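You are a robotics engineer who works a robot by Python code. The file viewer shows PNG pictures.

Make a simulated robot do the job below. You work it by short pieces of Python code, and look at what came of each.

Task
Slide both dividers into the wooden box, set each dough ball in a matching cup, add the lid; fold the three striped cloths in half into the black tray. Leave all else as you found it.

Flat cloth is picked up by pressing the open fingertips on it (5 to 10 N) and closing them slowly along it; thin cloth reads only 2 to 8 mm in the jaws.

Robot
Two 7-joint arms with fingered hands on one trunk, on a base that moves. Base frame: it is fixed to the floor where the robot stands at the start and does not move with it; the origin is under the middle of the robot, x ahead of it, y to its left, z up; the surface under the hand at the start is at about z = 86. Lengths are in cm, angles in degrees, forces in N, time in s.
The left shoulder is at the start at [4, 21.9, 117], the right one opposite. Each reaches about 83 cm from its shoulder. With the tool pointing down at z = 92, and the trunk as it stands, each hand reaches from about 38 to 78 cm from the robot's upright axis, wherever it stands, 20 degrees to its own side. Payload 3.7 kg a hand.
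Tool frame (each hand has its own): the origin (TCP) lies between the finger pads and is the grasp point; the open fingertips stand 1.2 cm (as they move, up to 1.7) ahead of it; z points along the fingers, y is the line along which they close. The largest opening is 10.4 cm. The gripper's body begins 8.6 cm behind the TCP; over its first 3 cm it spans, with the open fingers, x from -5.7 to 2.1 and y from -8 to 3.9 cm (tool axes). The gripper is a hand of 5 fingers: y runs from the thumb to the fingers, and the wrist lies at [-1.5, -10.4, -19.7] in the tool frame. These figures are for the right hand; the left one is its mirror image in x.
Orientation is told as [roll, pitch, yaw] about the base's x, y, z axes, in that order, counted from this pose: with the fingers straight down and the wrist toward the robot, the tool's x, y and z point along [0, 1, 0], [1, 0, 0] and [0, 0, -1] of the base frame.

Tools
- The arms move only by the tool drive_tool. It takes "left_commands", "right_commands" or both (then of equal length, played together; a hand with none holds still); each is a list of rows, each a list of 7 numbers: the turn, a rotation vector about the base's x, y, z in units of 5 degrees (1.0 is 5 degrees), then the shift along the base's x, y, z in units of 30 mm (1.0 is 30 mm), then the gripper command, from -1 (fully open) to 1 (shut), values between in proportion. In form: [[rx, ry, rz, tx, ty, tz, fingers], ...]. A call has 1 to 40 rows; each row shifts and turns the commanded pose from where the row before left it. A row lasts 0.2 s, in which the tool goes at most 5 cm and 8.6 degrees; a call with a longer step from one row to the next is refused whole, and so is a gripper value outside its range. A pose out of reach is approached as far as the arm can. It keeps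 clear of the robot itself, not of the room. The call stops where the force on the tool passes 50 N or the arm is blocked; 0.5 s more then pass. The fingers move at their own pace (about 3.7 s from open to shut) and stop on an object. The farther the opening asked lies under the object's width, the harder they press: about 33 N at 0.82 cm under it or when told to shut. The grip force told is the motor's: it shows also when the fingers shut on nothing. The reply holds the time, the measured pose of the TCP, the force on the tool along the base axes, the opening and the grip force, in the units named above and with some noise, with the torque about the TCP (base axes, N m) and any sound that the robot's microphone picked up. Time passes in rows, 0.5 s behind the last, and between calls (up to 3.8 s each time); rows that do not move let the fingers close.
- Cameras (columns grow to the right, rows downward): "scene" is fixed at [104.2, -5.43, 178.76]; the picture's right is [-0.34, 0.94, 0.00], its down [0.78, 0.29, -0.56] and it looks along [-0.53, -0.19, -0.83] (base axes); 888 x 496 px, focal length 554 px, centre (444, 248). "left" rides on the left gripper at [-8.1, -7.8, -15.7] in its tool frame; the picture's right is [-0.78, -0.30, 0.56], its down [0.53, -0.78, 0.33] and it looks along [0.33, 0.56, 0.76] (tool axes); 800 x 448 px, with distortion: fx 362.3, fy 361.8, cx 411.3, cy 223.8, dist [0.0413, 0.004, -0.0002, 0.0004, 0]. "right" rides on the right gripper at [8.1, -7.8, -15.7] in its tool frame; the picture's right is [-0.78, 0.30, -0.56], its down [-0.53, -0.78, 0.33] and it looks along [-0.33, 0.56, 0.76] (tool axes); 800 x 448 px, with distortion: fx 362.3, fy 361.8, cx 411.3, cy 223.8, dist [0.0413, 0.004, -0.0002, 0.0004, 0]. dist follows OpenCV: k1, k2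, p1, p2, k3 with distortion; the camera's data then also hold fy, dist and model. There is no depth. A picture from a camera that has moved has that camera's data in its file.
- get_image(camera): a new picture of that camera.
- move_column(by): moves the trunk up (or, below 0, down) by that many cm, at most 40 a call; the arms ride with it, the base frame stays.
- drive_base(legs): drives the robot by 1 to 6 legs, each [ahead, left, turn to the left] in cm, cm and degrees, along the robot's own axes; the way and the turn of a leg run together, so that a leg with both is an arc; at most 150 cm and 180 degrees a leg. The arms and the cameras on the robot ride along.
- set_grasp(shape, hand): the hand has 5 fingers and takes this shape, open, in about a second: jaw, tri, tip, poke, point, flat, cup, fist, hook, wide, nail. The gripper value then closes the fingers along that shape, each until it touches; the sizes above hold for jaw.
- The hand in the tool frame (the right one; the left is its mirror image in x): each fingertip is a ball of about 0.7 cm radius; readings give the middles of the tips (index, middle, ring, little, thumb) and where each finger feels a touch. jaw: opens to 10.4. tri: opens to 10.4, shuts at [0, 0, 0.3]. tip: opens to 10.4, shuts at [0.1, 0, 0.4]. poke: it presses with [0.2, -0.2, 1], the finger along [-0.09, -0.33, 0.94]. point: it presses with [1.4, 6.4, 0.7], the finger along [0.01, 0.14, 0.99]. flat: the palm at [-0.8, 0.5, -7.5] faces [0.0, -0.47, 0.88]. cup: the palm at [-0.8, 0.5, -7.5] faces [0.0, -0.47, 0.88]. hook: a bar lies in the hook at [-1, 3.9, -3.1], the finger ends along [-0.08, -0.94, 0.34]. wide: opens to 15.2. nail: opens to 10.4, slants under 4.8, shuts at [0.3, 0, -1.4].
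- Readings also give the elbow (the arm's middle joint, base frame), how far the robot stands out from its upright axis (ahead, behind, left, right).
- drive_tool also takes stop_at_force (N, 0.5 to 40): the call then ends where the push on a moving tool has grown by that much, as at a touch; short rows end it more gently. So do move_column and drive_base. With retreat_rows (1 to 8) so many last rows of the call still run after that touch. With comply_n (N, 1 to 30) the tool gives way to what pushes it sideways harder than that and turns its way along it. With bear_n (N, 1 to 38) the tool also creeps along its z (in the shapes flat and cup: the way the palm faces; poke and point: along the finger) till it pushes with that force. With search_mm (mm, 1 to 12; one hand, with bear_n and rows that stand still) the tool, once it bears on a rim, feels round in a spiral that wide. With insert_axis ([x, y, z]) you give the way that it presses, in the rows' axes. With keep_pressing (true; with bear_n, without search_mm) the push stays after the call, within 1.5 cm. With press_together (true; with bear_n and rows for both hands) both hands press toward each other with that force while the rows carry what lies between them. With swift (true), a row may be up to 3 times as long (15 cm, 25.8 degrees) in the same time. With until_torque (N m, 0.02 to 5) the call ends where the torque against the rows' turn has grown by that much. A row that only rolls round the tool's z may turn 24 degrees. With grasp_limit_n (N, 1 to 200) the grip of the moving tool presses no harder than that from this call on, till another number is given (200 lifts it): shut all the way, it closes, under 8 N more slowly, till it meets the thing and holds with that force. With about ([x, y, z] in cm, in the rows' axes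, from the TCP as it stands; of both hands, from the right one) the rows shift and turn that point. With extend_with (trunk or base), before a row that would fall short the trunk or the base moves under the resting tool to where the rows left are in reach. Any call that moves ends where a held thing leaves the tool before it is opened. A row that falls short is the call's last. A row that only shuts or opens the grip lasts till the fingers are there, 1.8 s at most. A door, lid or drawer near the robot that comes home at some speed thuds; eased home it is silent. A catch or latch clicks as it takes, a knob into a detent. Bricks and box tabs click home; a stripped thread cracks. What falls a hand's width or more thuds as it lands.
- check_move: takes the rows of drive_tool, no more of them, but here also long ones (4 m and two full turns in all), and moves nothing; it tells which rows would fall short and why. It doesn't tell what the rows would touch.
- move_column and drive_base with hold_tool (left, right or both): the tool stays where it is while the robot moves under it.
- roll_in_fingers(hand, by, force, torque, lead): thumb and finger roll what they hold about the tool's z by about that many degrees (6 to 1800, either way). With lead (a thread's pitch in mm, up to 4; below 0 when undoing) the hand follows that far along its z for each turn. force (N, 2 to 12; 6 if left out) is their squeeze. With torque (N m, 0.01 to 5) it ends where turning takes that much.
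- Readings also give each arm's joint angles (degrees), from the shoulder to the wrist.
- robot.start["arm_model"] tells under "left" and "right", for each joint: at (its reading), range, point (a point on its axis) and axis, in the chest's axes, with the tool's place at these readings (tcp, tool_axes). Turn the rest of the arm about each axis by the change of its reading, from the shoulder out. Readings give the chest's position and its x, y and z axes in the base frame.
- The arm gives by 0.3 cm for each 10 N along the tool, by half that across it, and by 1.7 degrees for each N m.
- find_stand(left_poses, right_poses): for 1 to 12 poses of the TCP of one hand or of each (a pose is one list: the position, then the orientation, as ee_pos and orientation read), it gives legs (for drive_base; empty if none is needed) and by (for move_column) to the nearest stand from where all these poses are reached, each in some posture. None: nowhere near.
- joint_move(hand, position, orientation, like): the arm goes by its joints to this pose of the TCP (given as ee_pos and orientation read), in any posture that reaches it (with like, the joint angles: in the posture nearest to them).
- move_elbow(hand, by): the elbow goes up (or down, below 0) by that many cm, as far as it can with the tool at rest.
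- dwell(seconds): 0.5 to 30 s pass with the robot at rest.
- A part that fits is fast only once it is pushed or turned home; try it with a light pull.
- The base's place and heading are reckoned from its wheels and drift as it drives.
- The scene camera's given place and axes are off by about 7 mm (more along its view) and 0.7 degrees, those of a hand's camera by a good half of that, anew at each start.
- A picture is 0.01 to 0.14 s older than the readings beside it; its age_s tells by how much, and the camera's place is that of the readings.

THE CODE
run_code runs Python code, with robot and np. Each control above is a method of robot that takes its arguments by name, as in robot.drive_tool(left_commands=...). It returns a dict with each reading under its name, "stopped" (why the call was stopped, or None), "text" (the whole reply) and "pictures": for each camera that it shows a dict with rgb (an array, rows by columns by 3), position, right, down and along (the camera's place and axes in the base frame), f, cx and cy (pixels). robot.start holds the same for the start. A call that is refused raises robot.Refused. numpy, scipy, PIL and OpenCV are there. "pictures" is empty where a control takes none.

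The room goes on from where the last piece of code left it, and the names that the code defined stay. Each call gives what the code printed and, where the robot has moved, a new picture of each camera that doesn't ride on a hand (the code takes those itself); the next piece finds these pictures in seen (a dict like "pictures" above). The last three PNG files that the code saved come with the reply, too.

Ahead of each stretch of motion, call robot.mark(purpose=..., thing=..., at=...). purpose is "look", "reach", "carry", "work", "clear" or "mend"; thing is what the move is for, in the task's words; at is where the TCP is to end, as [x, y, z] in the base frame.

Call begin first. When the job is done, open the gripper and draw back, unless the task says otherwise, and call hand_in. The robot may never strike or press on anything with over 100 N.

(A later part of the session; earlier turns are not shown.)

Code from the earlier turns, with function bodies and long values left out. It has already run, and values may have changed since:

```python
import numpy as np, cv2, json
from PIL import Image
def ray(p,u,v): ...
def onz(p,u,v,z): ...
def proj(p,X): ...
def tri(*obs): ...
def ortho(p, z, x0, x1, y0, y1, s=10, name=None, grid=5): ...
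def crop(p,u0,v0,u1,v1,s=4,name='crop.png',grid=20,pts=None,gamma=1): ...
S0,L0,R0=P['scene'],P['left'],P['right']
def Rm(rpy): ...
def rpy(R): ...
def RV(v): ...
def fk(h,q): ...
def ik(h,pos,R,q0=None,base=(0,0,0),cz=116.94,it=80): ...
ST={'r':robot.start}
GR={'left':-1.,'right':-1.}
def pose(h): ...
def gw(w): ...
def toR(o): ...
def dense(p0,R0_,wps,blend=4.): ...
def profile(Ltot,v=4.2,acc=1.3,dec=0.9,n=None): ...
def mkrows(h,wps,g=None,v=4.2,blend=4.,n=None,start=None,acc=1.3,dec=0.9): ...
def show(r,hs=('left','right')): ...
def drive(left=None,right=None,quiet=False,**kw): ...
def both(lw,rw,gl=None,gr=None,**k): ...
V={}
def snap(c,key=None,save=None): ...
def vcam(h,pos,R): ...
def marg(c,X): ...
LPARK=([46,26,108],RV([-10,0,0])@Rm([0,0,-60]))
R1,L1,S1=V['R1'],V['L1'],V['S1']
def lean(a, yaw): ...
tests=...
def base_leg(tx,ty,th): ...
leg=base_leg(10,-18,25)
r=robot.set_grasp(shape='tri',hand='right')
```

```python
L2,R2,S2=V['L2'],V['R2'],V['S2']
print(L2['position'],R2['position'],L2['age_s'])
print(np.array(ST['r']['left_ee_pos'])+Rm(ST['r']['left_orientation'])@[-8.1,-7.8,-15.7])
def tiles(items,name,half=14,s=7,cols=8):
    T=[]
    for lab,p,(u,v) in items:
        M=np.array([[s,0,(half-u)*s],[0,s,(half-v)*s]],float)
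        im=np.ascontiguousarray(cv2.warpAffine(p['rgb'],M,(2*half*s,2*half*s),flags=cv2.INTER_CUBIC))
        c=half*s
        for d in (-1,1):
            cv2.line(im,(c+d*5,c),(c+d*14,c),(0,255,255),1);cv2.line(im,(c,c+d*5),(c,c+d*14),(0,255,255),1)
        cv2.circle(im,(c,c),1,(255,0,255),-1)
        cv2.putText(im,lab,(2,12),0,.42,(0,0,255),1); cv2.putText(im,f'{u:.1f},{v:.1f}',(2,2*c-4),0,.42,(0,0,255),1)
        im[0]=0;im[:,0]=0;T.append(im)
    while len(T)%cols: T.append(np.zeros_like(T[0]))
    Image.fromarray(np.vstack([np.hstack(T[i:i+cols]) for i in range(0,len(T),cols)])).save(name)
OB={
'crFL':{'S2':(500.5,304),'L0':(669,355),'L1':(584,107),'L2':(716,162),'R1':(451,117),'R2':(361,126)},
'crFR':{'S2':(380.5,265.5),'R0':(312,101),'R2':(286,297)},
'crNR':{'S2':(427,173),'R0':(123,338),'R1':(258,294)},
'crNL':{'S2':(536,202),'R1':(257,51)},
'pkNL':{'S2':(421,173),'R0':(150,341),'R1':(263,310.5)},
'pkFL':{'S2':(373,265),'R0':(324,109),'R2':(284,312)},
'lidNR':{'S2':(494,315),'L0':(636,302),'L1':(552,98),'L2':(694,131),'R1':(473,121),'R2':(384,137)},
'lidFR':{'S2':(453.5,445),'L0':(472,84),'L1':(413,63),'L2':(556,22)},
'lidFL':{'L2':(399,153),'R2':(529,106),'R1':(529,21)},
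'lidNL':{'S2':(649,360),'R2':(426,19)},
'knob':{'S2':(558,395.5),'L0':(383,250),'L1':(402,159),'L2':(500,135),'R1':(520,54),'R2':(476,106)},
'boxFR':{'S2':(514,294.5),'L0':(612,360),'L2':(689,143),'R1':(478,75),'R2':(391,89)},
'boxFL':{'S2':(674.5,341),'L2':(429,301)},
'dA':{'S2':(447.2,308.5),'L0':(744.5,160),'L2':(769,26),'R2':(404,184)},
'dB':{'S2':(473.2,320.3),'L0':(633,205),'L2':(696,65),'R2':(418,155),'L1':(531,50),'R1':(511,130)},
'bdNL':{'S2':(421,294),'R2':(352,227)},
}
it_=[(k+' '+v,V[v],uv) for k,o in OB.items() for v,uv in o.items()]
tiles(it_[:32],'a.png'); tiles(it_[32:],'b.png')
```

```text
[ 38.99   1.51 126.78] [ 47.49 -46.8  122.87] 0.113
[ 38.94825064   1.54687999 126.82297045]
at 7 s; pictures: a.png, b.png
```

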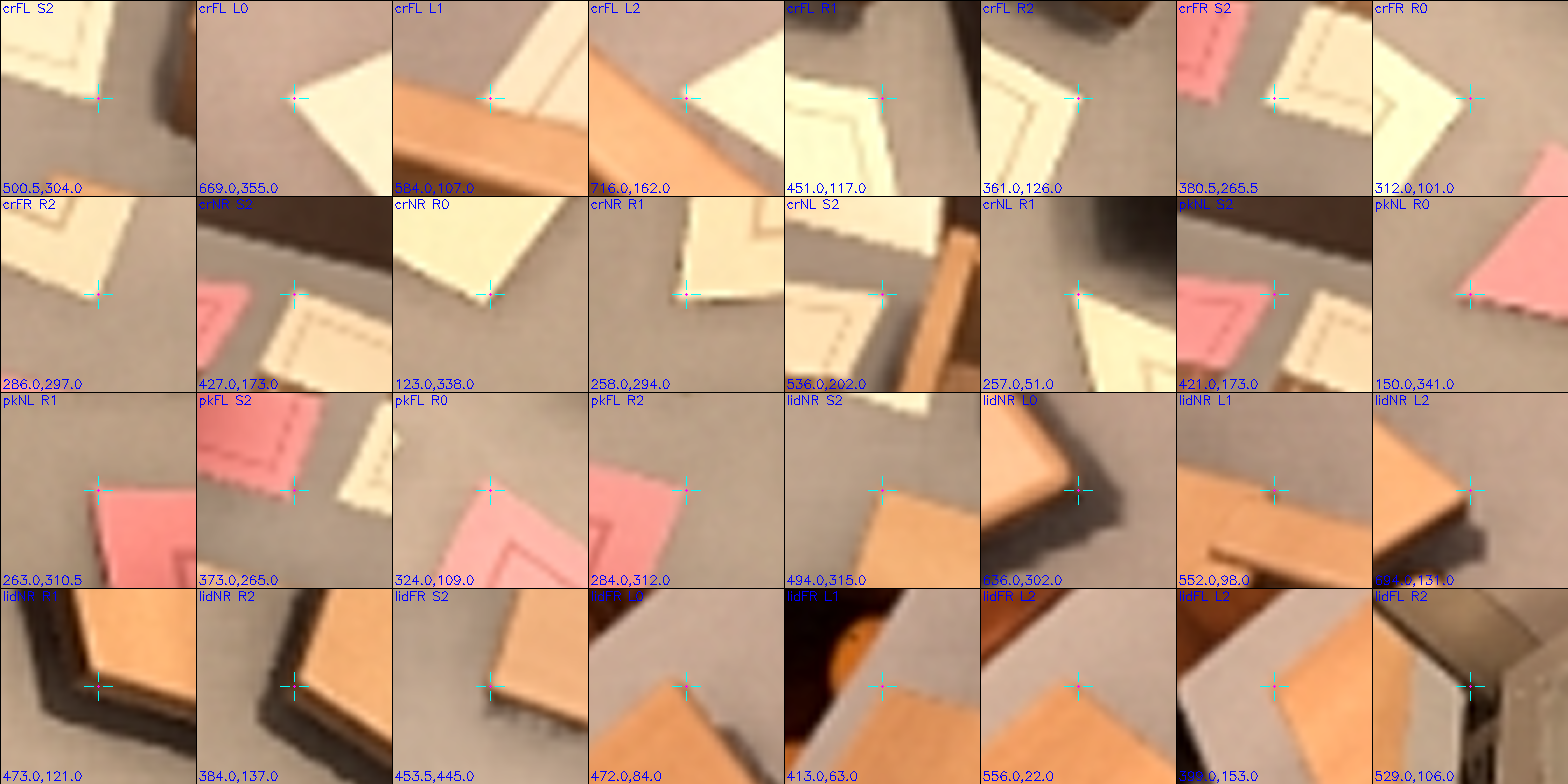

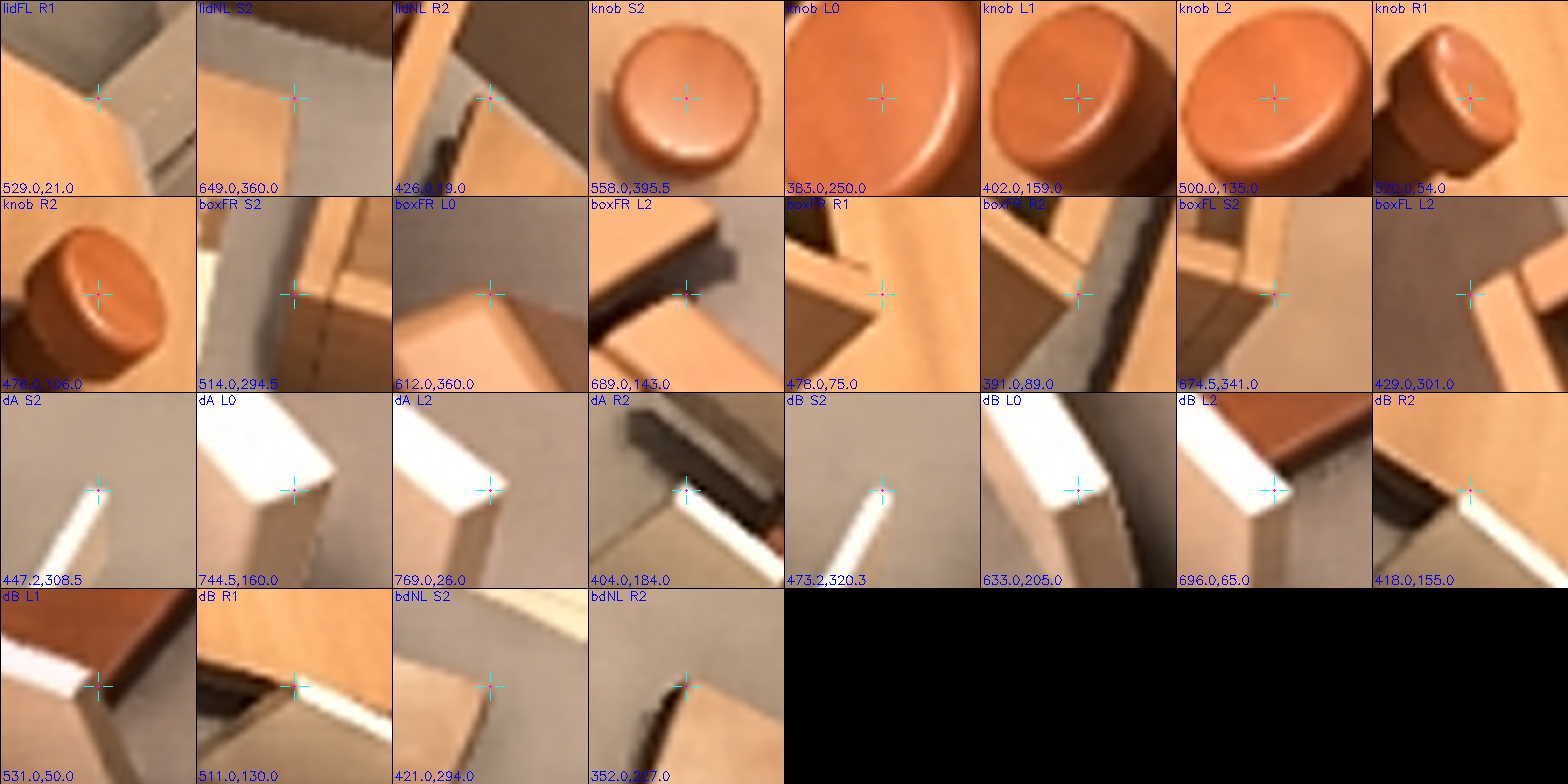

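```python
OB={
'crFL':{'S2':(500.5,304),'L0':(669,355.2),'L1':(583.8,107),'L2':(715.2,161.2),'R1':(450.3,116),'R2':(361.2,126.2)},
'crFR':{'S2':(380.3,266),'R0':(311.5,101.7),'R2':(286,297.7)},
'crNR':{'S2':(427,172.6),'R0':(122.5,339.5),'R1':(257.2,295.2)},
'crNL':{'S2':(536.2,202),'R1':(256.5,50.3)},
'pkNL':{'S2':(420.7,172),'R0':(148.4,341.3),'R1':(262.3,310.3)},
'pkFL':{'S2':(372.5,266),'R0':(323.2,107.7),'R2':(284,311.7)},
'lidNR':{'S2':(494,315),'L0':(635.5,300.8),'L2':(693.8,131.3),'R1':(471.8,118.8),'R2':(384.5,136)},
'lidFR':{'S2':(453.5,444.7),'L0':(470.3,82.8),'L1':(413,62.5),'L2':(554.5,21.2)},
'lidFL':{'L2':(399,152)},
'lidNL':{'S2':(649.3,359.7),'R2':(425,18.5)},
'knob':{'S2':(558,395.3),'L1':(400,157.3),'L2':(499.8,133.8),'R1':(520,52.3),'R2':(477.5,104.7)},
'boxFR':{'S2':(513.8,294.3),'L0':(611,359.3),'L2':(687.5,143),'R1':(477.5,77.7),'R2':(390.3,89.5)},
'boxFL':{'S2':(674.8,341),'L2':(429,300.3)},
'boxNR':{'S2':(546,192.3)},'boxNL':{'S2':(688.5,229)},
'dA':{'S2':(447,308.3),'L0':(744.7,159.8),'L2':(768,27.2),'R2':(403,184)},
'dB':{'S2':(473,320.2),'L0':(633.2,206.2),'L2':(695.5,67),'R2':(416.8,156.7),'L1':(529,50),'R1':(511,130.3)},
'dAf':{'S2':(383,421)},'dBf':{'S2':(411.3,436),'L1':(419,10)},
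'bdNL':{'S2':(421,293.7),'R2':(352,226.2)},
'blFL':{'S2':(256,230.5)},
}
LEV={'tab':['crFL','crFR','crNR','crNL','pkNL','pkFL','blFL'],'lid':['lidNR','lidFR','lidFL','lidNL'],'box':['boxFR','boxFL','boxNR','boxNL'],'div':['dA','dB','dAf','dBf']}
STAND={'L0':0,'R0':0,'L1':0,'R1':0}   # views from an earlier stand; others belong to the present one
from scipy.optimize import least_squares
def corr(p,c6,off=None,stand=None):
    A=np.array([p['right'],p['down'],p['along']]).T; U,_,Vt=np.linalg.svd(A); A=U@Vt
    pos=np.array(p['position'])+A@c6[:3]; A=A@RV(c6[3:])
    if off is not None: pos=pos+off[:3]; A=RV(off[3:])@A
    if stand is not None:
        Rz=RV([0,0,stand[2]]); pos=Rz@pos+[stand[0],stand[1],0]; A=Rz@A
    q=dict(p); q.update(position=pos,right=A[:,0],down=A[:,1],along=A[:,2]); return q
def BA(extra=None,verbose=True):
    global CAL,PT,CV
    views=sorted({v for o in OB.values() for v in o if V[v]['cam']!='scene'}); names=list(OB)
    X0=[]
    for k in names:
        o=OB[k]
        X0.append(tri(*[(V[v],*uv) for v,uv in o.items()])[0] if len(o)>1 else onz(V[list(o)[0]],*list(o.values())[0],88))
    ns=(max(STAND.values())+1)
    def unpack(x):
        cal={'scene':x[0:6],'left':x[6:12],'right':x[12:18]}; i=18
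        st=x[i:i+3*ns].reshape(-1,3); i+=3*ns
        off={v:x[i+6*j:i+6*j+6] for j,v in enumerate(views)}; i+=6*len(views)
        return cal,st,off,dict(zip(names,x[i:].reshape(-1,3)))
    def cams(cal,st,off):
        C={v:corr(V[v],cal[V[v]['cam']],off[v],st[STAND[v]] if v in STAND else None) for v in views}
        C['S']=corr(S0,cal['scene']); return C
    def res(x):
        cal,st,off,pt=unpack(x); C=cams(cal,st,off); r=[]
        for k,o in OB.items():
            for v,uv in o.items(): r+=list((proj(C.get(v,C['S']),pt[k])[0]-uv)/0.6)
        r+=list(cal['scene']/[.45,.45,.8,.45,.45,.45])
        for c in('left','right'): r+=list(cal[c]/[.25,.25,.4,.27,.27,.27])
        r+=list((st/[.7,.7,.7]).ravel())
        for v in views: r+=list(off[v]/[.18,.18,.18,.2,.2,.2])
        for g in LEV.values():
            z=np.array([pt[k][2] for k in g]); r+=list((z-z.mean())/.05)
        if extra: r+=extra(pt)
        return np.array(r)
    s=least_squares(res,np.r_[np.zeros(18+3*ns+6*len(views)),np.ravel(X0)],loss='soft_l1',f_scale=2)
    CAL,st,off,PT=unpack(s.x); CV=cams(CAL,st,off)
    if verbose:
        print({k:v.round(2) for k,v in CAL.items()},st.round(2)); print({k:v.round(2).tolist() for k,v in off.items()})
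        for k,o in OB.items(): print(k,PT[k].round(2),{v:round(float(np.linalg.norm(proj(CV.get(v,CV['S']),PT[k])[0]-uv)),1) for v,uv in o.items()})
BA()
```

```text
{'scene': array([ 0.27,  0.16, -0.45, -0.34, -0.01,  0.26]), 'left': array([-0.06,  0.12, -0.18,  0.2 , -0.15,  0.16]), 'right': array([-0.09,  0.  ,  0.02,  0.02, -0.1 , -0.43])} [[-0.09  0.29 -0.31]]
{'L0': [-0.17, -0.06, 0.11, -0.03, -0.01, 0.09], 'L1': [0.14, 0.11, -0.1, 0.13, -0.11, -0.32], 'L2': [0.02, -0.05, 0.01, -0.05, -0.04, 0.07], 'R0': [0.04, -0.01, 0.05, -0.01, -0.07, 0.09], 'R1': [-0.02, -0.01, -0.01, -0.09, -0.04, 0.11], 'R2': [-0.03, -0.02, -0.07, -0.09, 0.03, -0.02]}
crFL [ 54.48 -12.23  86.02] {'S2': 0.8, 'L0': 0.2, 'L1': 6.0, 'L2': 0.9, 'R1': 0.2, 'R2': 0.5}
crFR [ 54.54 -37.02  86.02] {'S2': 0.9, 'R0': 0.3, 'R2': 0.1}
crNR [ 28.52 -36.88  86.02] {'S2': 0.2, 'R0': 0.1, 'R1': 0.2}
crNL [ 28.49 -11.91  86.04] {'S2': 0.4, 'R1': 0.2}
pkNL [ 28.93 -38.15  86.03] {'S2': 0.4, 'R0': 0.1, 'R1': 0.2}
pkFL [ 54.92 -38.31  86.01] {'S2': 0.3, 'R0': 0.2, 'R2': 0.1}
lidNR [ 57.65 -12.5   87.15] {'S2': 0.5, 'L0': 0.2, 'L2': 0.3, 'R1': 0.2, 'R2': 0.1}
lidFR [ 82.2  -11.78  87.16] {'S2': 0.1, 'L0': 0.4, 'L1': 0.6, 'L2': 0.3}
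lidFL [81.34 16.25 87.17] {'L2': 0.0}
lidNL [56.92 15.73 87.18] {'S2': 0.4, 'R2': 0.4}
knob [69.55  1.98 89.99] {'S2': 0.5, 'L1': 0.4, 'L2': 0.2, 'R1': 0.2, 'R2': 0.8}
boxFR [54.85 -9.93 91.84] {'S2': 0.6, 'L0': 0.0, 'L2': 0.3, 'R1': 0.1, 'R2': 0.5}
boxFL [54.42 18.22 91.85] {'S2': 0.2, 'L2': 0.1}
boxNR [ 30.08 -10.31  91.85] {'S2': 0.0}
boxNL [29.65 17.83 91.85] {'S2': 0.0}
dA [ 61.02 -20.5   90.34] {'S2': 0.4, 'L0': 0.2, 'L2': 0.4, 'R2': 0.5}
dB [ 61.71 -15.33  90.28] {'S2': 0.8, 'L0': 0.1, 'L2': 0.4, 'R2': 0.2, 'L1': 1.5, 'R1': 0.3}
dAf [ 83.33 -23.31  90.3 ] {'S2': 0.0}
dBf [ 83.96 -18.12  90.28] {'S2': 0.5, 'L1': 0.6}
bdNL [ 57.98 -26.86  86.77] {'S2': 0.2, 'R2': 0.1}
blFL [ 55.28 -64.43  86.02] {'S2': 0.0}
at 7 s; pictures: none, as the robot has not moved
```

```python
del OB['crFL']['L1']
robot.mark(purpose="reach",thing="first divider",at=[72.8,-16.7,89.4])
l,r=both([LPARK],[([72.83,-16.73,95],[0,0,82.85])],gr=gw(3.2))
drive(l,r); print(ST['r']['right_fingertips'])
snap('left','L3','l.png');snap('right','R3','r.png');snap('scene','S3')
```

```text
t=10.9 stopped=None base=[9.21, -17.7, 24.5] cz=121.96
 left: [45.95, 26.13, 107.96] [-5.4, -8.7, -59.4] F=[-0.1, -0.1, -0.3] M=[-0.01, -0.03, 0.0] gap=10.37 gf=0.1 q=[67, 44, -39, 73, 106, -98, -54] el=[15.59, 32.8, 114.11]
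 right: [72.82, -16.64, 95.09] [-0.2, 0.0, 83.1] F=[-0.3, -0.1, 0.0] M=[0.02, -0.04, -0.01] gap=3.33 gf=0.2 q=[51, 37, -30, 74, 74, -82, -43] el=[49.41, -43.31, 106.89]
[[0.86, 2.32, 0.4], [-0.81, 2.47, 0.38], [-2.51, -0.69, -5.67], [-3.78, -0.82, -6.2], [0.02, -2.37, 0.33]]
at 11 s; pictures: scene, l.png, r.png
```

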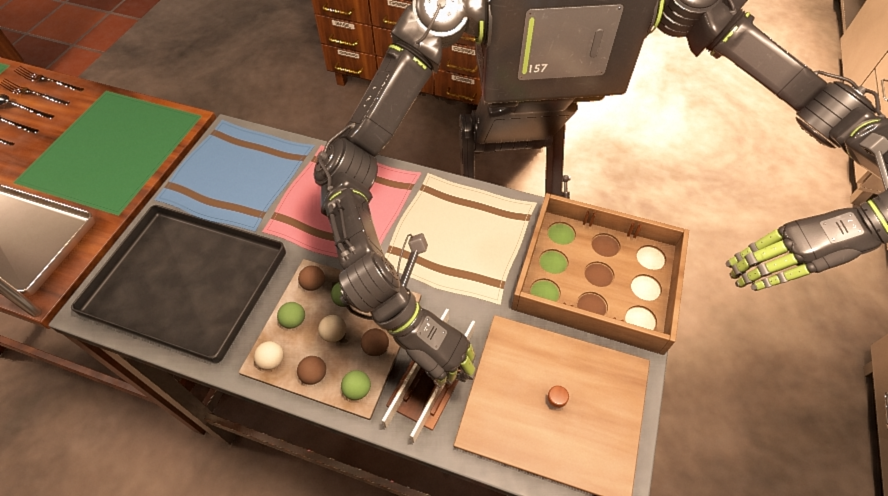

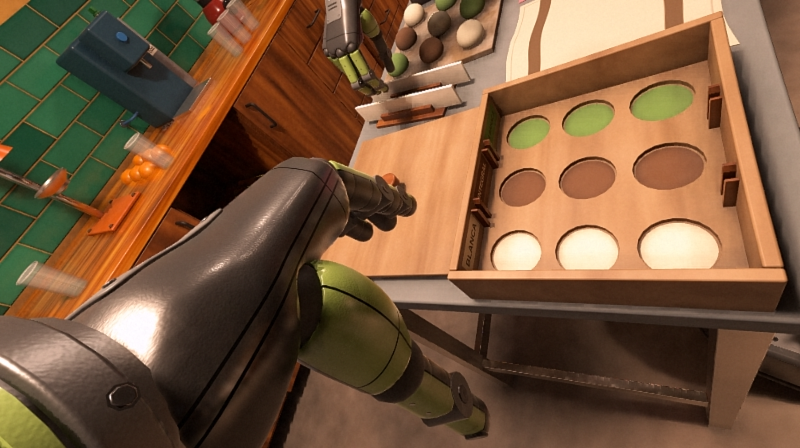

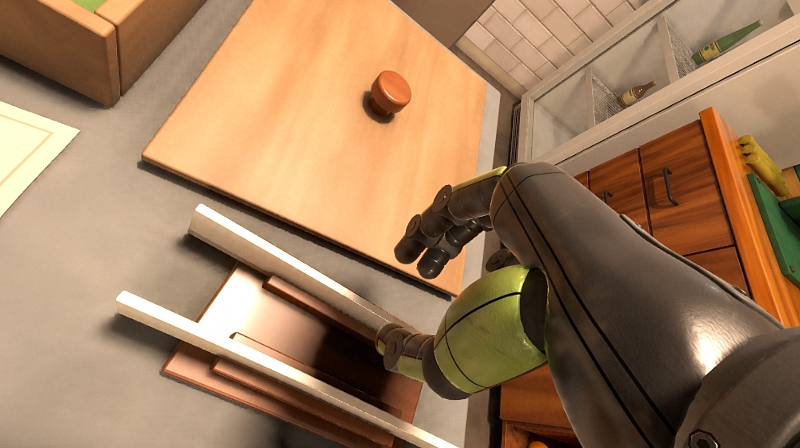

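```python
def cc(p): return corr(S0 if p['cam']=='scene' else p,CAL[p['cam']]) | {'rgb':p['rgb']}
def tipsw(h,r=None):
    r=r or ST['r']; return np.array(r[h+'_ee_pos'])+np.array(r[h+'_fingertips'])@Rm(r[h+'_orientation']).T
R3,L3=V['R3'],V['L3']
it_=[(k+' R3',R3,proj(cc(R3),PT[k])[0]) for k in('crFL','lidNR','lidFR','lidFL','knob','dA','dB')]
it_+=[('tip%d'%i,R3,proj(cc(R3),tipsw('right')[i])[0]) for i in(0,1,4)]
it_+=[(k+' L3',L3,proj(cc(L3),PT[k])[0]) for k in('boxFR','boxFL','boxNR','boxNL','lidFR','lidNL','dA','dB','dAf','dBf','bdNL')]
it_+=[(k+' S',V['S3'],proj(CV['S'],PT[k])[0]) for k in('boxNR','boxNL')]
tiles(it_,'a.png')
crop(L3,440,0,800,310,4,'b.png',20,gamma=.7)
```

```text
at 11 s; pictures: a.png, b.png
```

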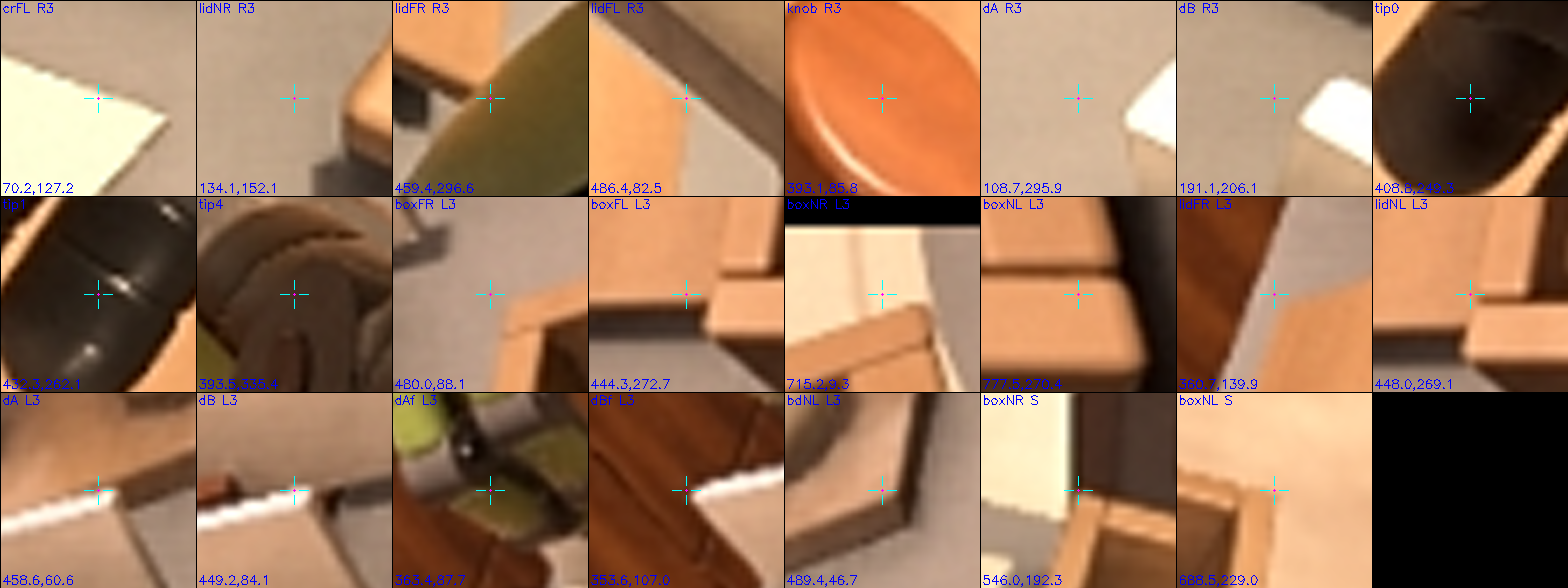

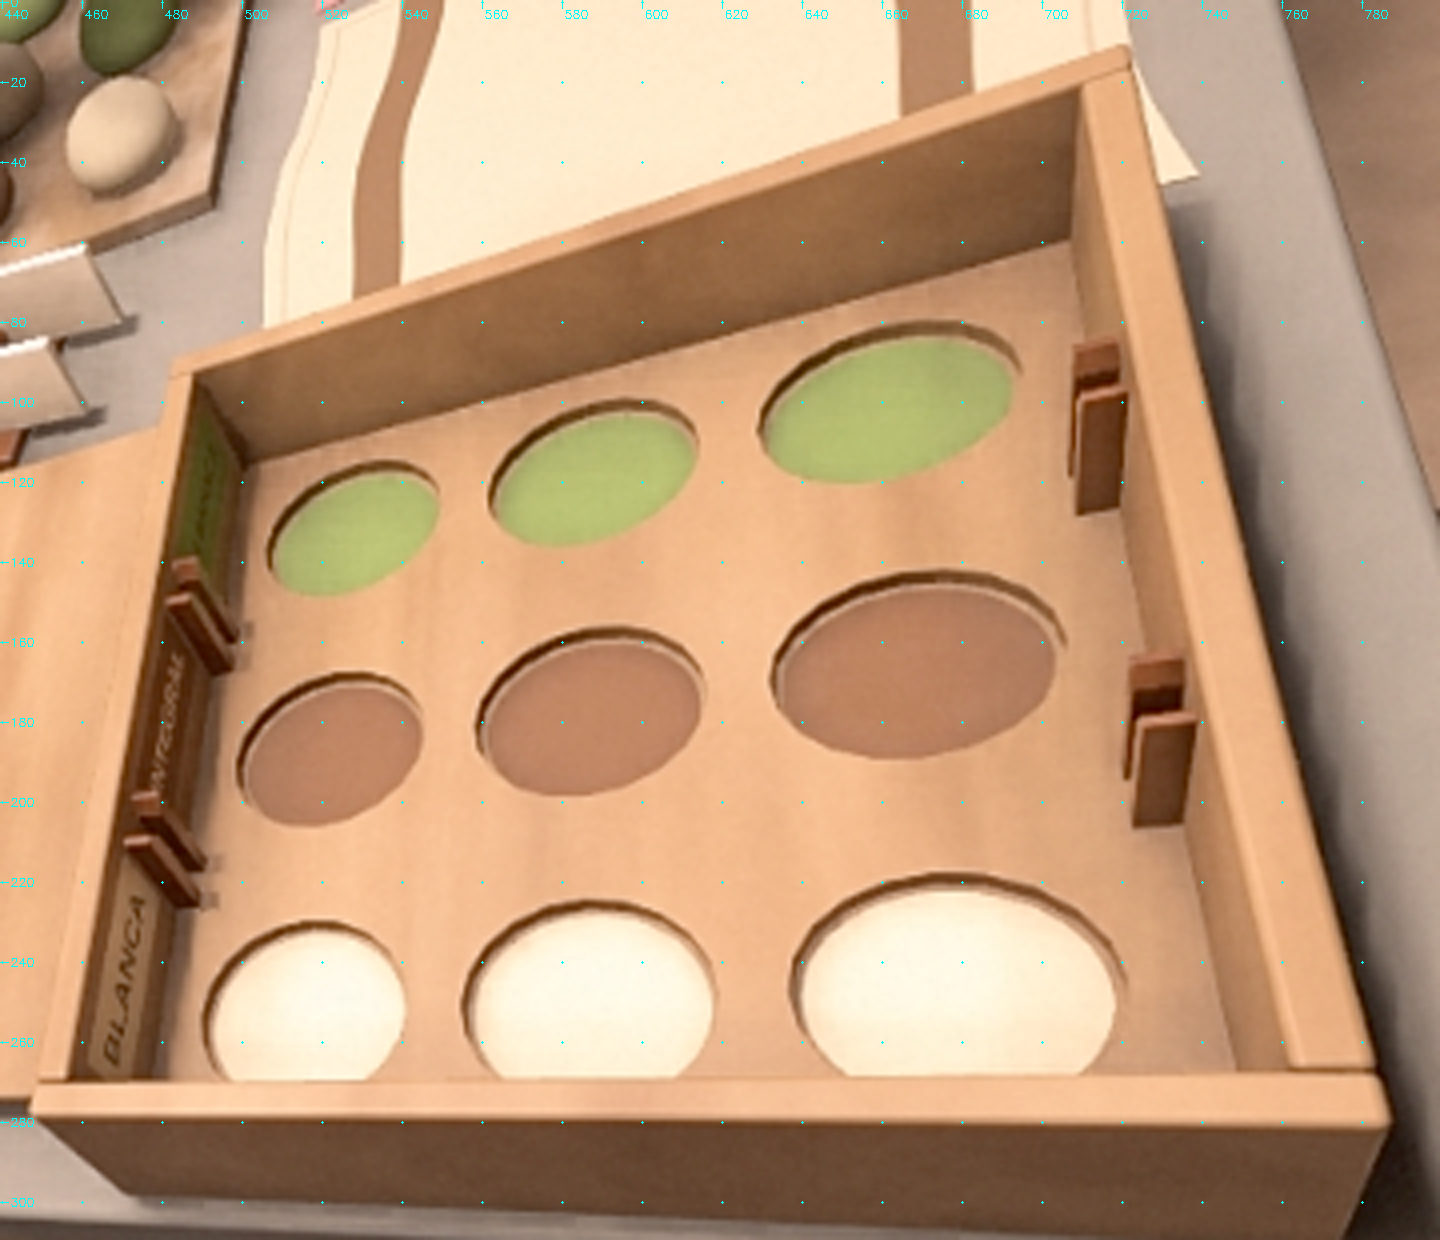

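```python
for k,uv in {'crFL':(80.2,130),'lidNR':(141.3,155),'dA':(119.5,294.5),'dB':(197,206.2),'knob':(393.5,87)}.items(): OB[k]['R3']=uv
for k,uv in {'boxFR':(481.5,90),'boxFL':(446.5,278),'boxNR':(721.5,10.5),'boxNL':(787,279.5),'lidFR':(360.5,143),'dA':(461,61),'dB':(451.7,84.5),'dBf':(354,107.5),'crNL':(738.5,43)}.items(): OB[k]['L3']=uv
OB['boxNR']['S2']=(545.7,194.2); OB['boxNL']['S2']=(688.3,230.8)
BA()
it_=[(k+' R3',R3,proj(CV['R3'],PT[k])[0]) for k in('crFL','lidNR','lidFR','lidFL','knob','dA','dB','boxFR')]
tiles(it_,'a.png',half=25,s=6,cols=4)
crop(R3,340,180,520,400,4,'b.png',20,pts=proj(cc(R3),tipsw('right')),gamma=.6)
```

```text
{'scene': array([ 0.25,  0.41, -1.1 , -0.32,  0.07,  0.16]), 'left': array([-0.19,  0.22,  0.05,  0.19, -0.17,  0.13]), 'right': array([-0.13, -0.05,  0.  , -0.06, -0.14, -0.4 ])} [[-0.36  0.15 -0.14]]
{'L0': [-0.02, -0.05, 0.06, 0.04, -0.07, -0.1], 'L1': [-0.0, 0.07, 0.03, 0.01, -0.01, -0.05], 'L2': [-0.12, 0.05, 0.07, -0.0, -0.01, 0.05], 'L3': [0.13, -0.1, -0.14, -0.0, -0.03, 0.02], 'R0': [0.04, -0.02, -0.01, -0.02, -0.03, 0.09], 'R1': [-0.04, 0.01, -0.02, -0.09, -0.04, 0.06], 'R2': [0.01, -0.01, -0.08, -0.1, -0.01, 0.06], 'R3': [-0.06, -0.01, 0.09, 0.01, 0.06, -0.07]}
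crFL [ 54.54 -11.91  85.61] {'S2': 0.5, 'L0': 0.5, 'L2': 0.3, 'R1': 0.2, 'R2': 0.4, 'R3': 0.2}
crFR [ 54.6  -36.94  85.62] {'S2': 0.9, 'R0': 0.4, 'R2': 0.0}
crNR [ 28.34 -36.85  85.62] {'S2': 0.1, 'R0': 0.1, 'R1': 0.3}
crNL [ 28.29 -11.61  85.63] {'S2': 0.6, 'R1': 0.3, 'L3': 0.1}
pkNL [ 28.76 -38.13  85.62] {'S2': 0.4, 'R0': 0.1, 'R1': 0.1}
pkFL [ 54.99 -38.25  85.6 ] {'S2': 0.3, 'R0': 0.2, 'R2': 0.1}
lidNR [ 57.73 -12.23  86.75] {'S2': 0.3, 'L0': 0.3, 'L2': 0.4, 'R1': 0.1, 'R2': 0.3, 'R3': 0.4}
lidFR [ 82.52 -11.48  86.75] {'S2': 0.3, 'L0': 0.4, 'L1': 0.7, 'L2': 0.5, 'L3': 1.5}
lidFL [81.62 16.75 86.76] {'L2': 0.0}
lidNL [56.95 16.25 86.78] {'S2': 0.6, 'R2': 0.5}
knob [69.65  2.34 89.65] {'S2': 0.7, 'L1': 0.3, 'L2': 0.2, 'R1': 0.3, 'R2': 0.6, 'R3': 0.2}
boxFR [54.9  -9.63 91.5 ] {'S2': 0.5, 'L0': 0.2, 'L2': 0.4, 'R1': 0.0, 'R2': 0.6, 'L3': 1.1}
boxFL [54.47 18.73 91.52] {'S2': 0.5, 'L2': 0.2, 'L3': 0.1}
boxNR [ 30.11 -10.01  91.49] {'S2': 0.9, 'L3': 0.2}
boxNL [29.75 18.34 91.5 ] {'S2': 0.4, 'L3': 0.1}
dA [ 61.11 -20.27  90.02] {'S2': 0.4, 'L0': 0.3, 'L2': 0.2, 'R2': 0.4, 'R3': 0.1, 'L3': 0.7}
dB [ 61.77 -15.08  89.99] {'S2': 0.6, 'L0': 0.5, 'L2': 0.3, 'R2': 0.5, 'L1': 0.2, 'R1': 0.6, 'R3': 0.2, 'L3': 0.7}
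dAf [ 83.64 -23.11  90.  ] {'S2': 0.0}
dBf [ 84.25 -17.9   89.99] {'S2': 0.4, 'L1': 0.8, 'L3': 0.4}
bdNL [ 58.05 -26.7   86.41] {'S2': 0.2, 'R2': 0.1}
blFL [ 55.38 -64.56  85.62] {'S2': 0.0}
at 11 s; pictures: a.png, b.png
```

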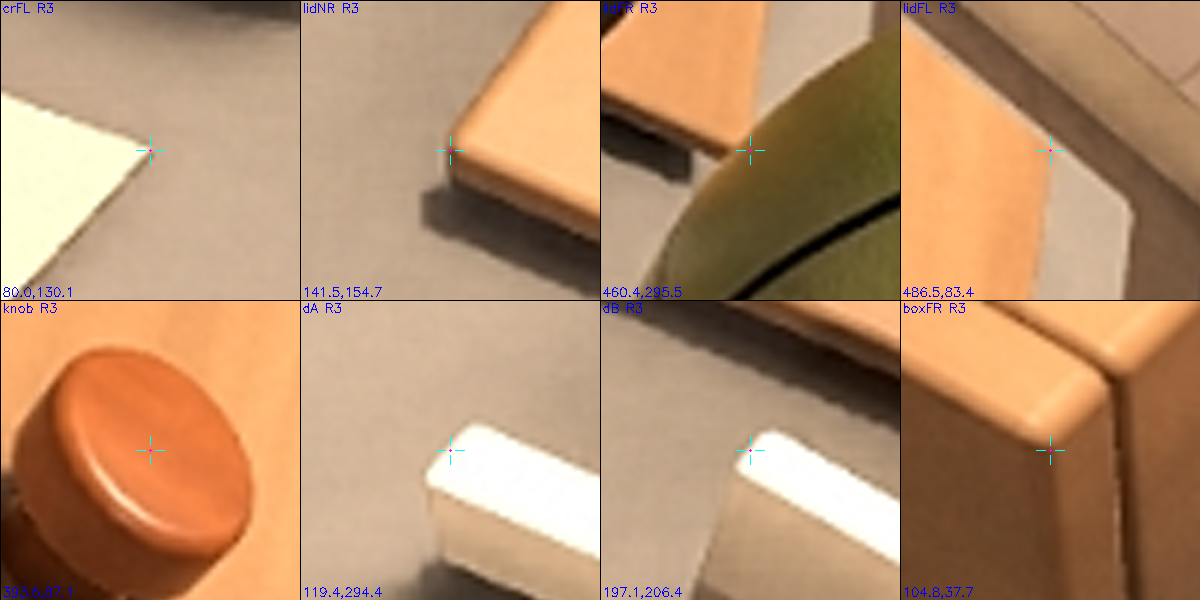

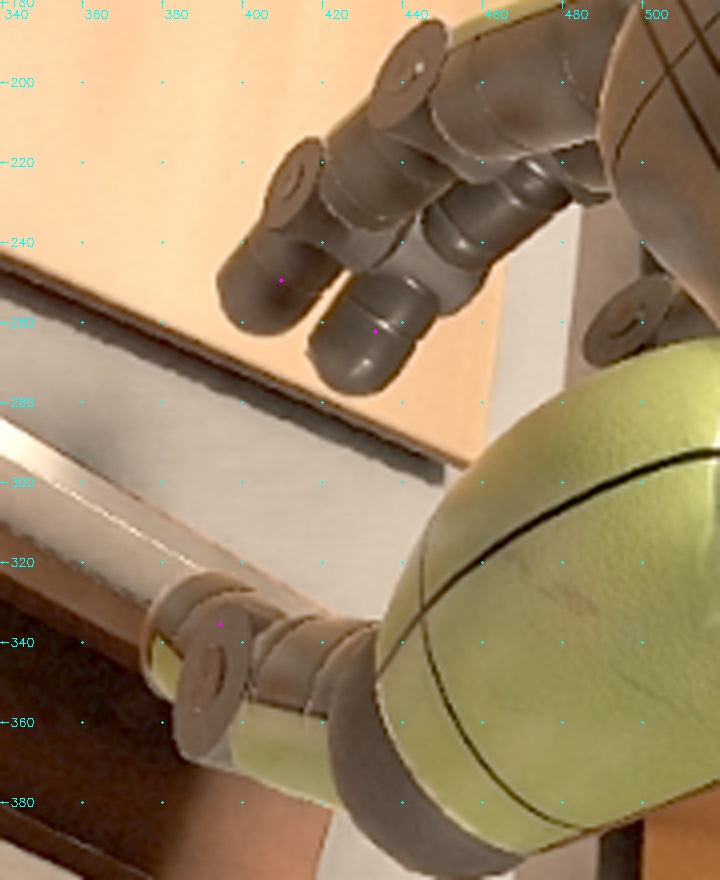

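```python
def hold(h,n,g=None): return [[0,0,0,0,0,0,GR[h] if g is None else g] for _ in range(n)]
robot.mark(purpose="reach",thing="first divider",at=[73.05,-16.48,89.0])
rows=mkrows('right',[([73.05,-16.48,89.0],[0,0,82.85])],v=2)
r=drive(right=rows+hold('right',4,1.0),grasp_limit_n=20)
print(r['text'])
snap('right','R4','r.png')
```

```text
t=15.0 stopped=None base=[9.21, -17.7, 24.5] cz=121.97
 right: [72.99, -16.52, 89.15] [0.0, 0.0, 82.6] F=[-0.1, -0.1, 2.6] M=[0.14, -0.02, -0.08] gap=0.36 gf=20.0 q=[46, 35, -30, 69, 73, -76, -48] el=[48.39, -42.69, 104.91]
 left_mean force: [-0.12, -0.16, -0.1]
 right_mean force: [-0.54, -0.09, 3.06]
 right_touch: [[1.13, 0.82, 0.98], [-0.9, 0.49, 0.17], None, None, [0.15, -0.06, 0.29]]
time: 15.0
left_ee_pos: [45.92, 26.14, 107.96]
left_orientation: [-5.4, -8.8, -59.4]
left_ft_force: [-0.1, -0.2, 0.0]
left_mean force: [-0.12, -0.16, -0.1]
left_moment: [0.03, -0.03, 0.01]
left_finger_gap: 10.37
left_grasp_force: 0.1
left_shape: jaw
left_fingertips: [[-0.61, 5.7, 0.31], [1.15, 5.94, 0.42], [2.75, 6.0, 0.01], [4.24, 5.73, -1.98], [0.02, -5.96, 0.16]]
left_joint angles: [66.6, 44.3, -39.2, 73.1, 106.3, -97.6, -54.4]
left_elbow: [15.59, 32.8, 114.11]
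right_ee_pos: [72.99, -16.52, 89.15]
right_orientation: [0.0, 0.0, 82.6]
right_ft_force: [-0.1, -0.1, 2.6]
right_mean force: [-0.54, -0.09, 3.06]
right_moment: [0.14, -0.02, -0.08]
right_finger_gap: 0.36
right_grasp_force: 20.0
right_shape: tri
right_fingertips: [[0.87, 0.84, 0.5], [-0.93, 0.9, 0.26], [-2.45, -0.57, -6.36], [-3.54, -0.58, -6.87], [0.14, -0.57, 0.19]]
right_touch: [[1.13, 0.82, 0.98], [-0.9, 0.49, 0.17], -, -, [0.15, -0.06, 0.29]]
right_joint angles: [46.4, 34.7, -30.3, 68.6, 73.0, -75.6, -48.4]
right_elbow: [48.39, -42.69, 104.91]
right joints allow a turn about the tool's z of: [190.0, -40.0]
trunk travel left (down, up): [-45.7, 1.5]
robot x, y, heading: [9.21, -17.7, 24.5]
stands out: [64.0, 30.0, 51.0, 47.0]
chest position: [10.03, -17.23, 121.97]
chest axes: [[0.9085, 0.4178, -0.0027], [-0.4178, 0.9085, -0.0003], [0.0023, 0.0014, 1.0]]
at 15 s; pictures: scene, r.png
```

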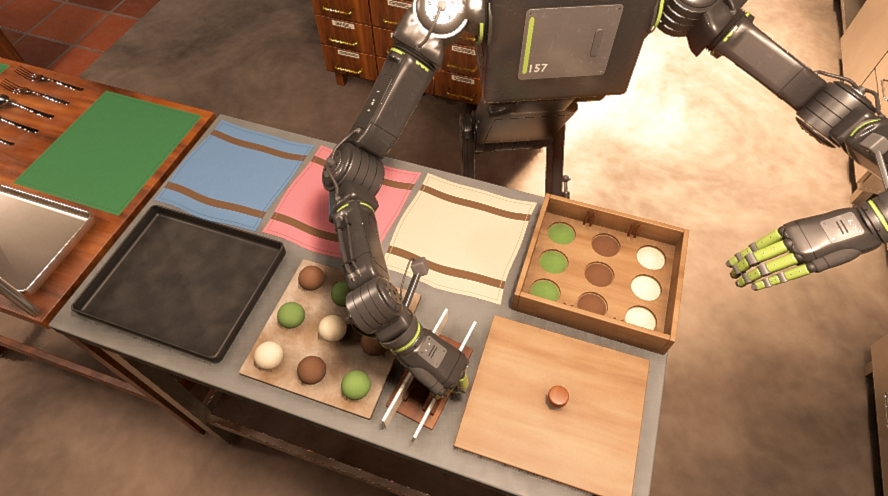

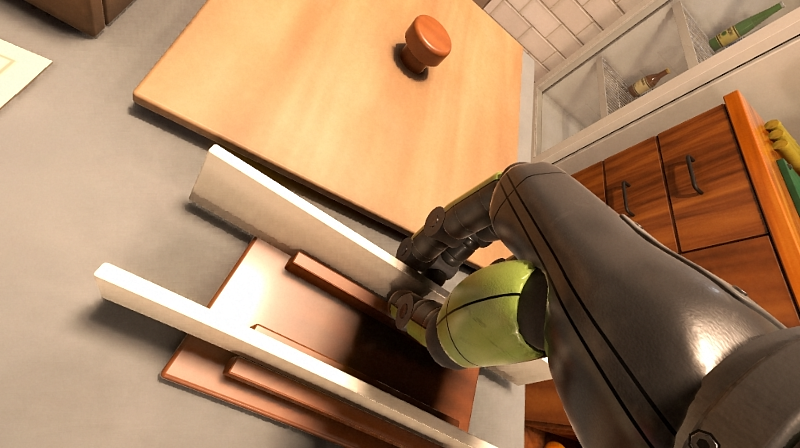

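```python
snap('left','L4');snap('scene','S4')
robot.mark(purpose="carry",thing="first divider",at=[42.3,8.8,97])
rows=mkrows('right',[([73.0,-16.5,98.5],[0,0,82.85]),([44,7,98.5],[0,0,90.5]),([42.3,8.8,97],[0,0,90.85])],v=3.6,blend=[4,2],acc=.7)
print(len(rows),robot.check_move(right_commands=rows)['text'])
r=drive(right=rows); print(r['right_fingertips'])
snap('left','L5','l.png');snap('right','R5','r.png');snap('scene','S5')
```

```text
19 every row is in reach
right fingertips at the last pose, as now bent (base frame): [[41.4, 9.7, 96.4], [43.3, 9.7, 96.7], [44.8, 8.3, 103.3], [45.9, 8.3, 103.8], [42.2, 8.2, 96.7]]
t=19.7 stopped=None base=[9.21, -17.7, 24.5] cz=121.97
 right: [42.25, 8.86, 96.87] [0.2, 0.1, 90.9] F=[-0.1, -0.1, -2.1] M=[0.08, 0.0, 0.0] gap=0.39 gf=20.2 q=[49, 6, -54, 105, 47, -86, 6] el=[45.7, -27.11, 102.02]
 right_touch: [[1.26, 0.74, 0.91], [-0.92, 0.49, 0.15], None, None, [0.06, -0.07, 0.2]]
[[0.99, 0.91, 0.42], [-0.88, 1.01, 0.19], [-2.5, -0.44, -6.56], [-3.75, -0.47, -7.05], [0.14, -0.57, 0.19]]
at 20 s; pictures: scene, l.png, r.png
```

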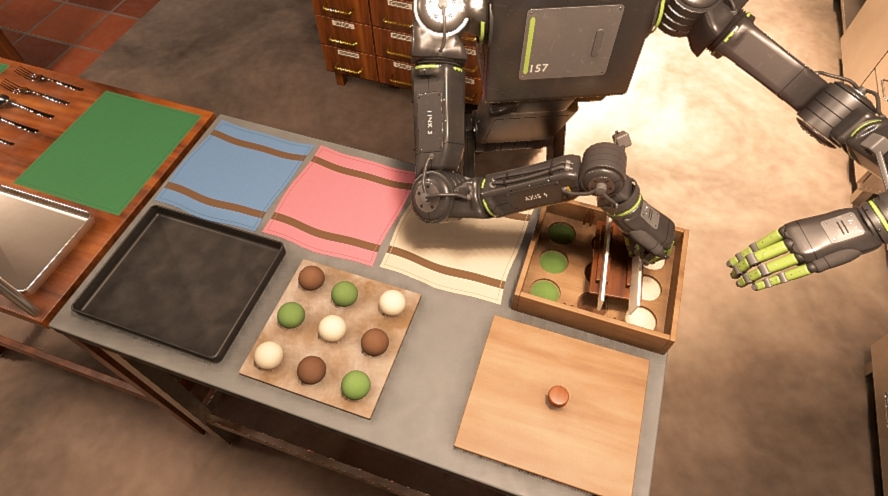

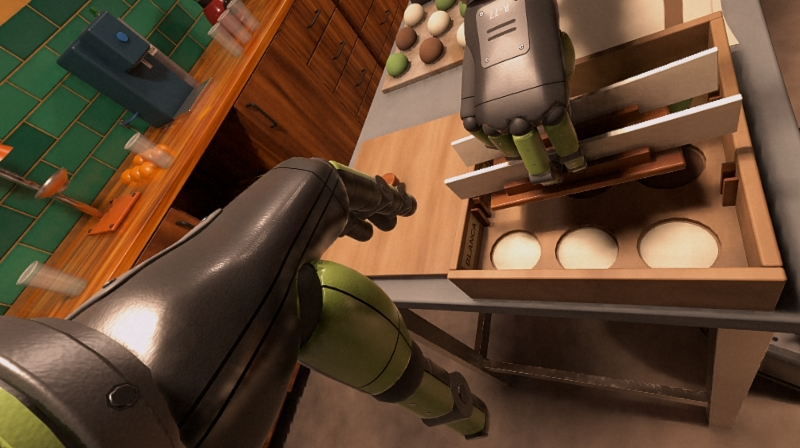

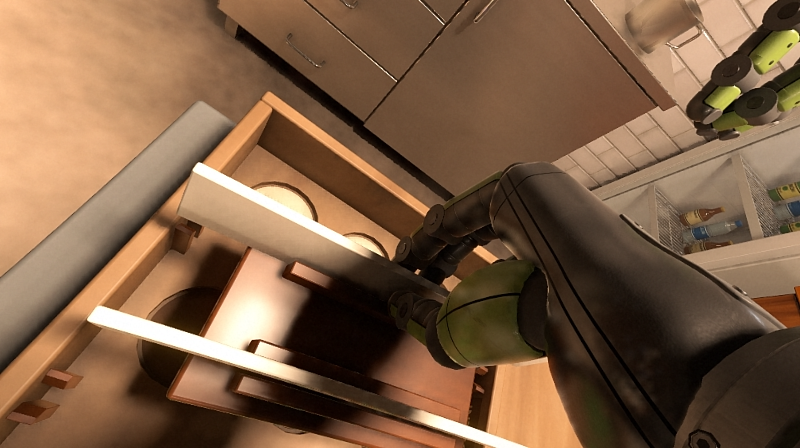

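```python
crop(V['L5'],430,30,760,230,5,'a.png',20,gamma=.55)
crop(V['R4'],170,130,570,448,4,'b.png',20,gamma=.55)
crop(V['L4'],340,20,480,140,9,'c.png',20,gamma=.7)
```

```text
at 20 s; pictures: a.png, b.png, c.png
```

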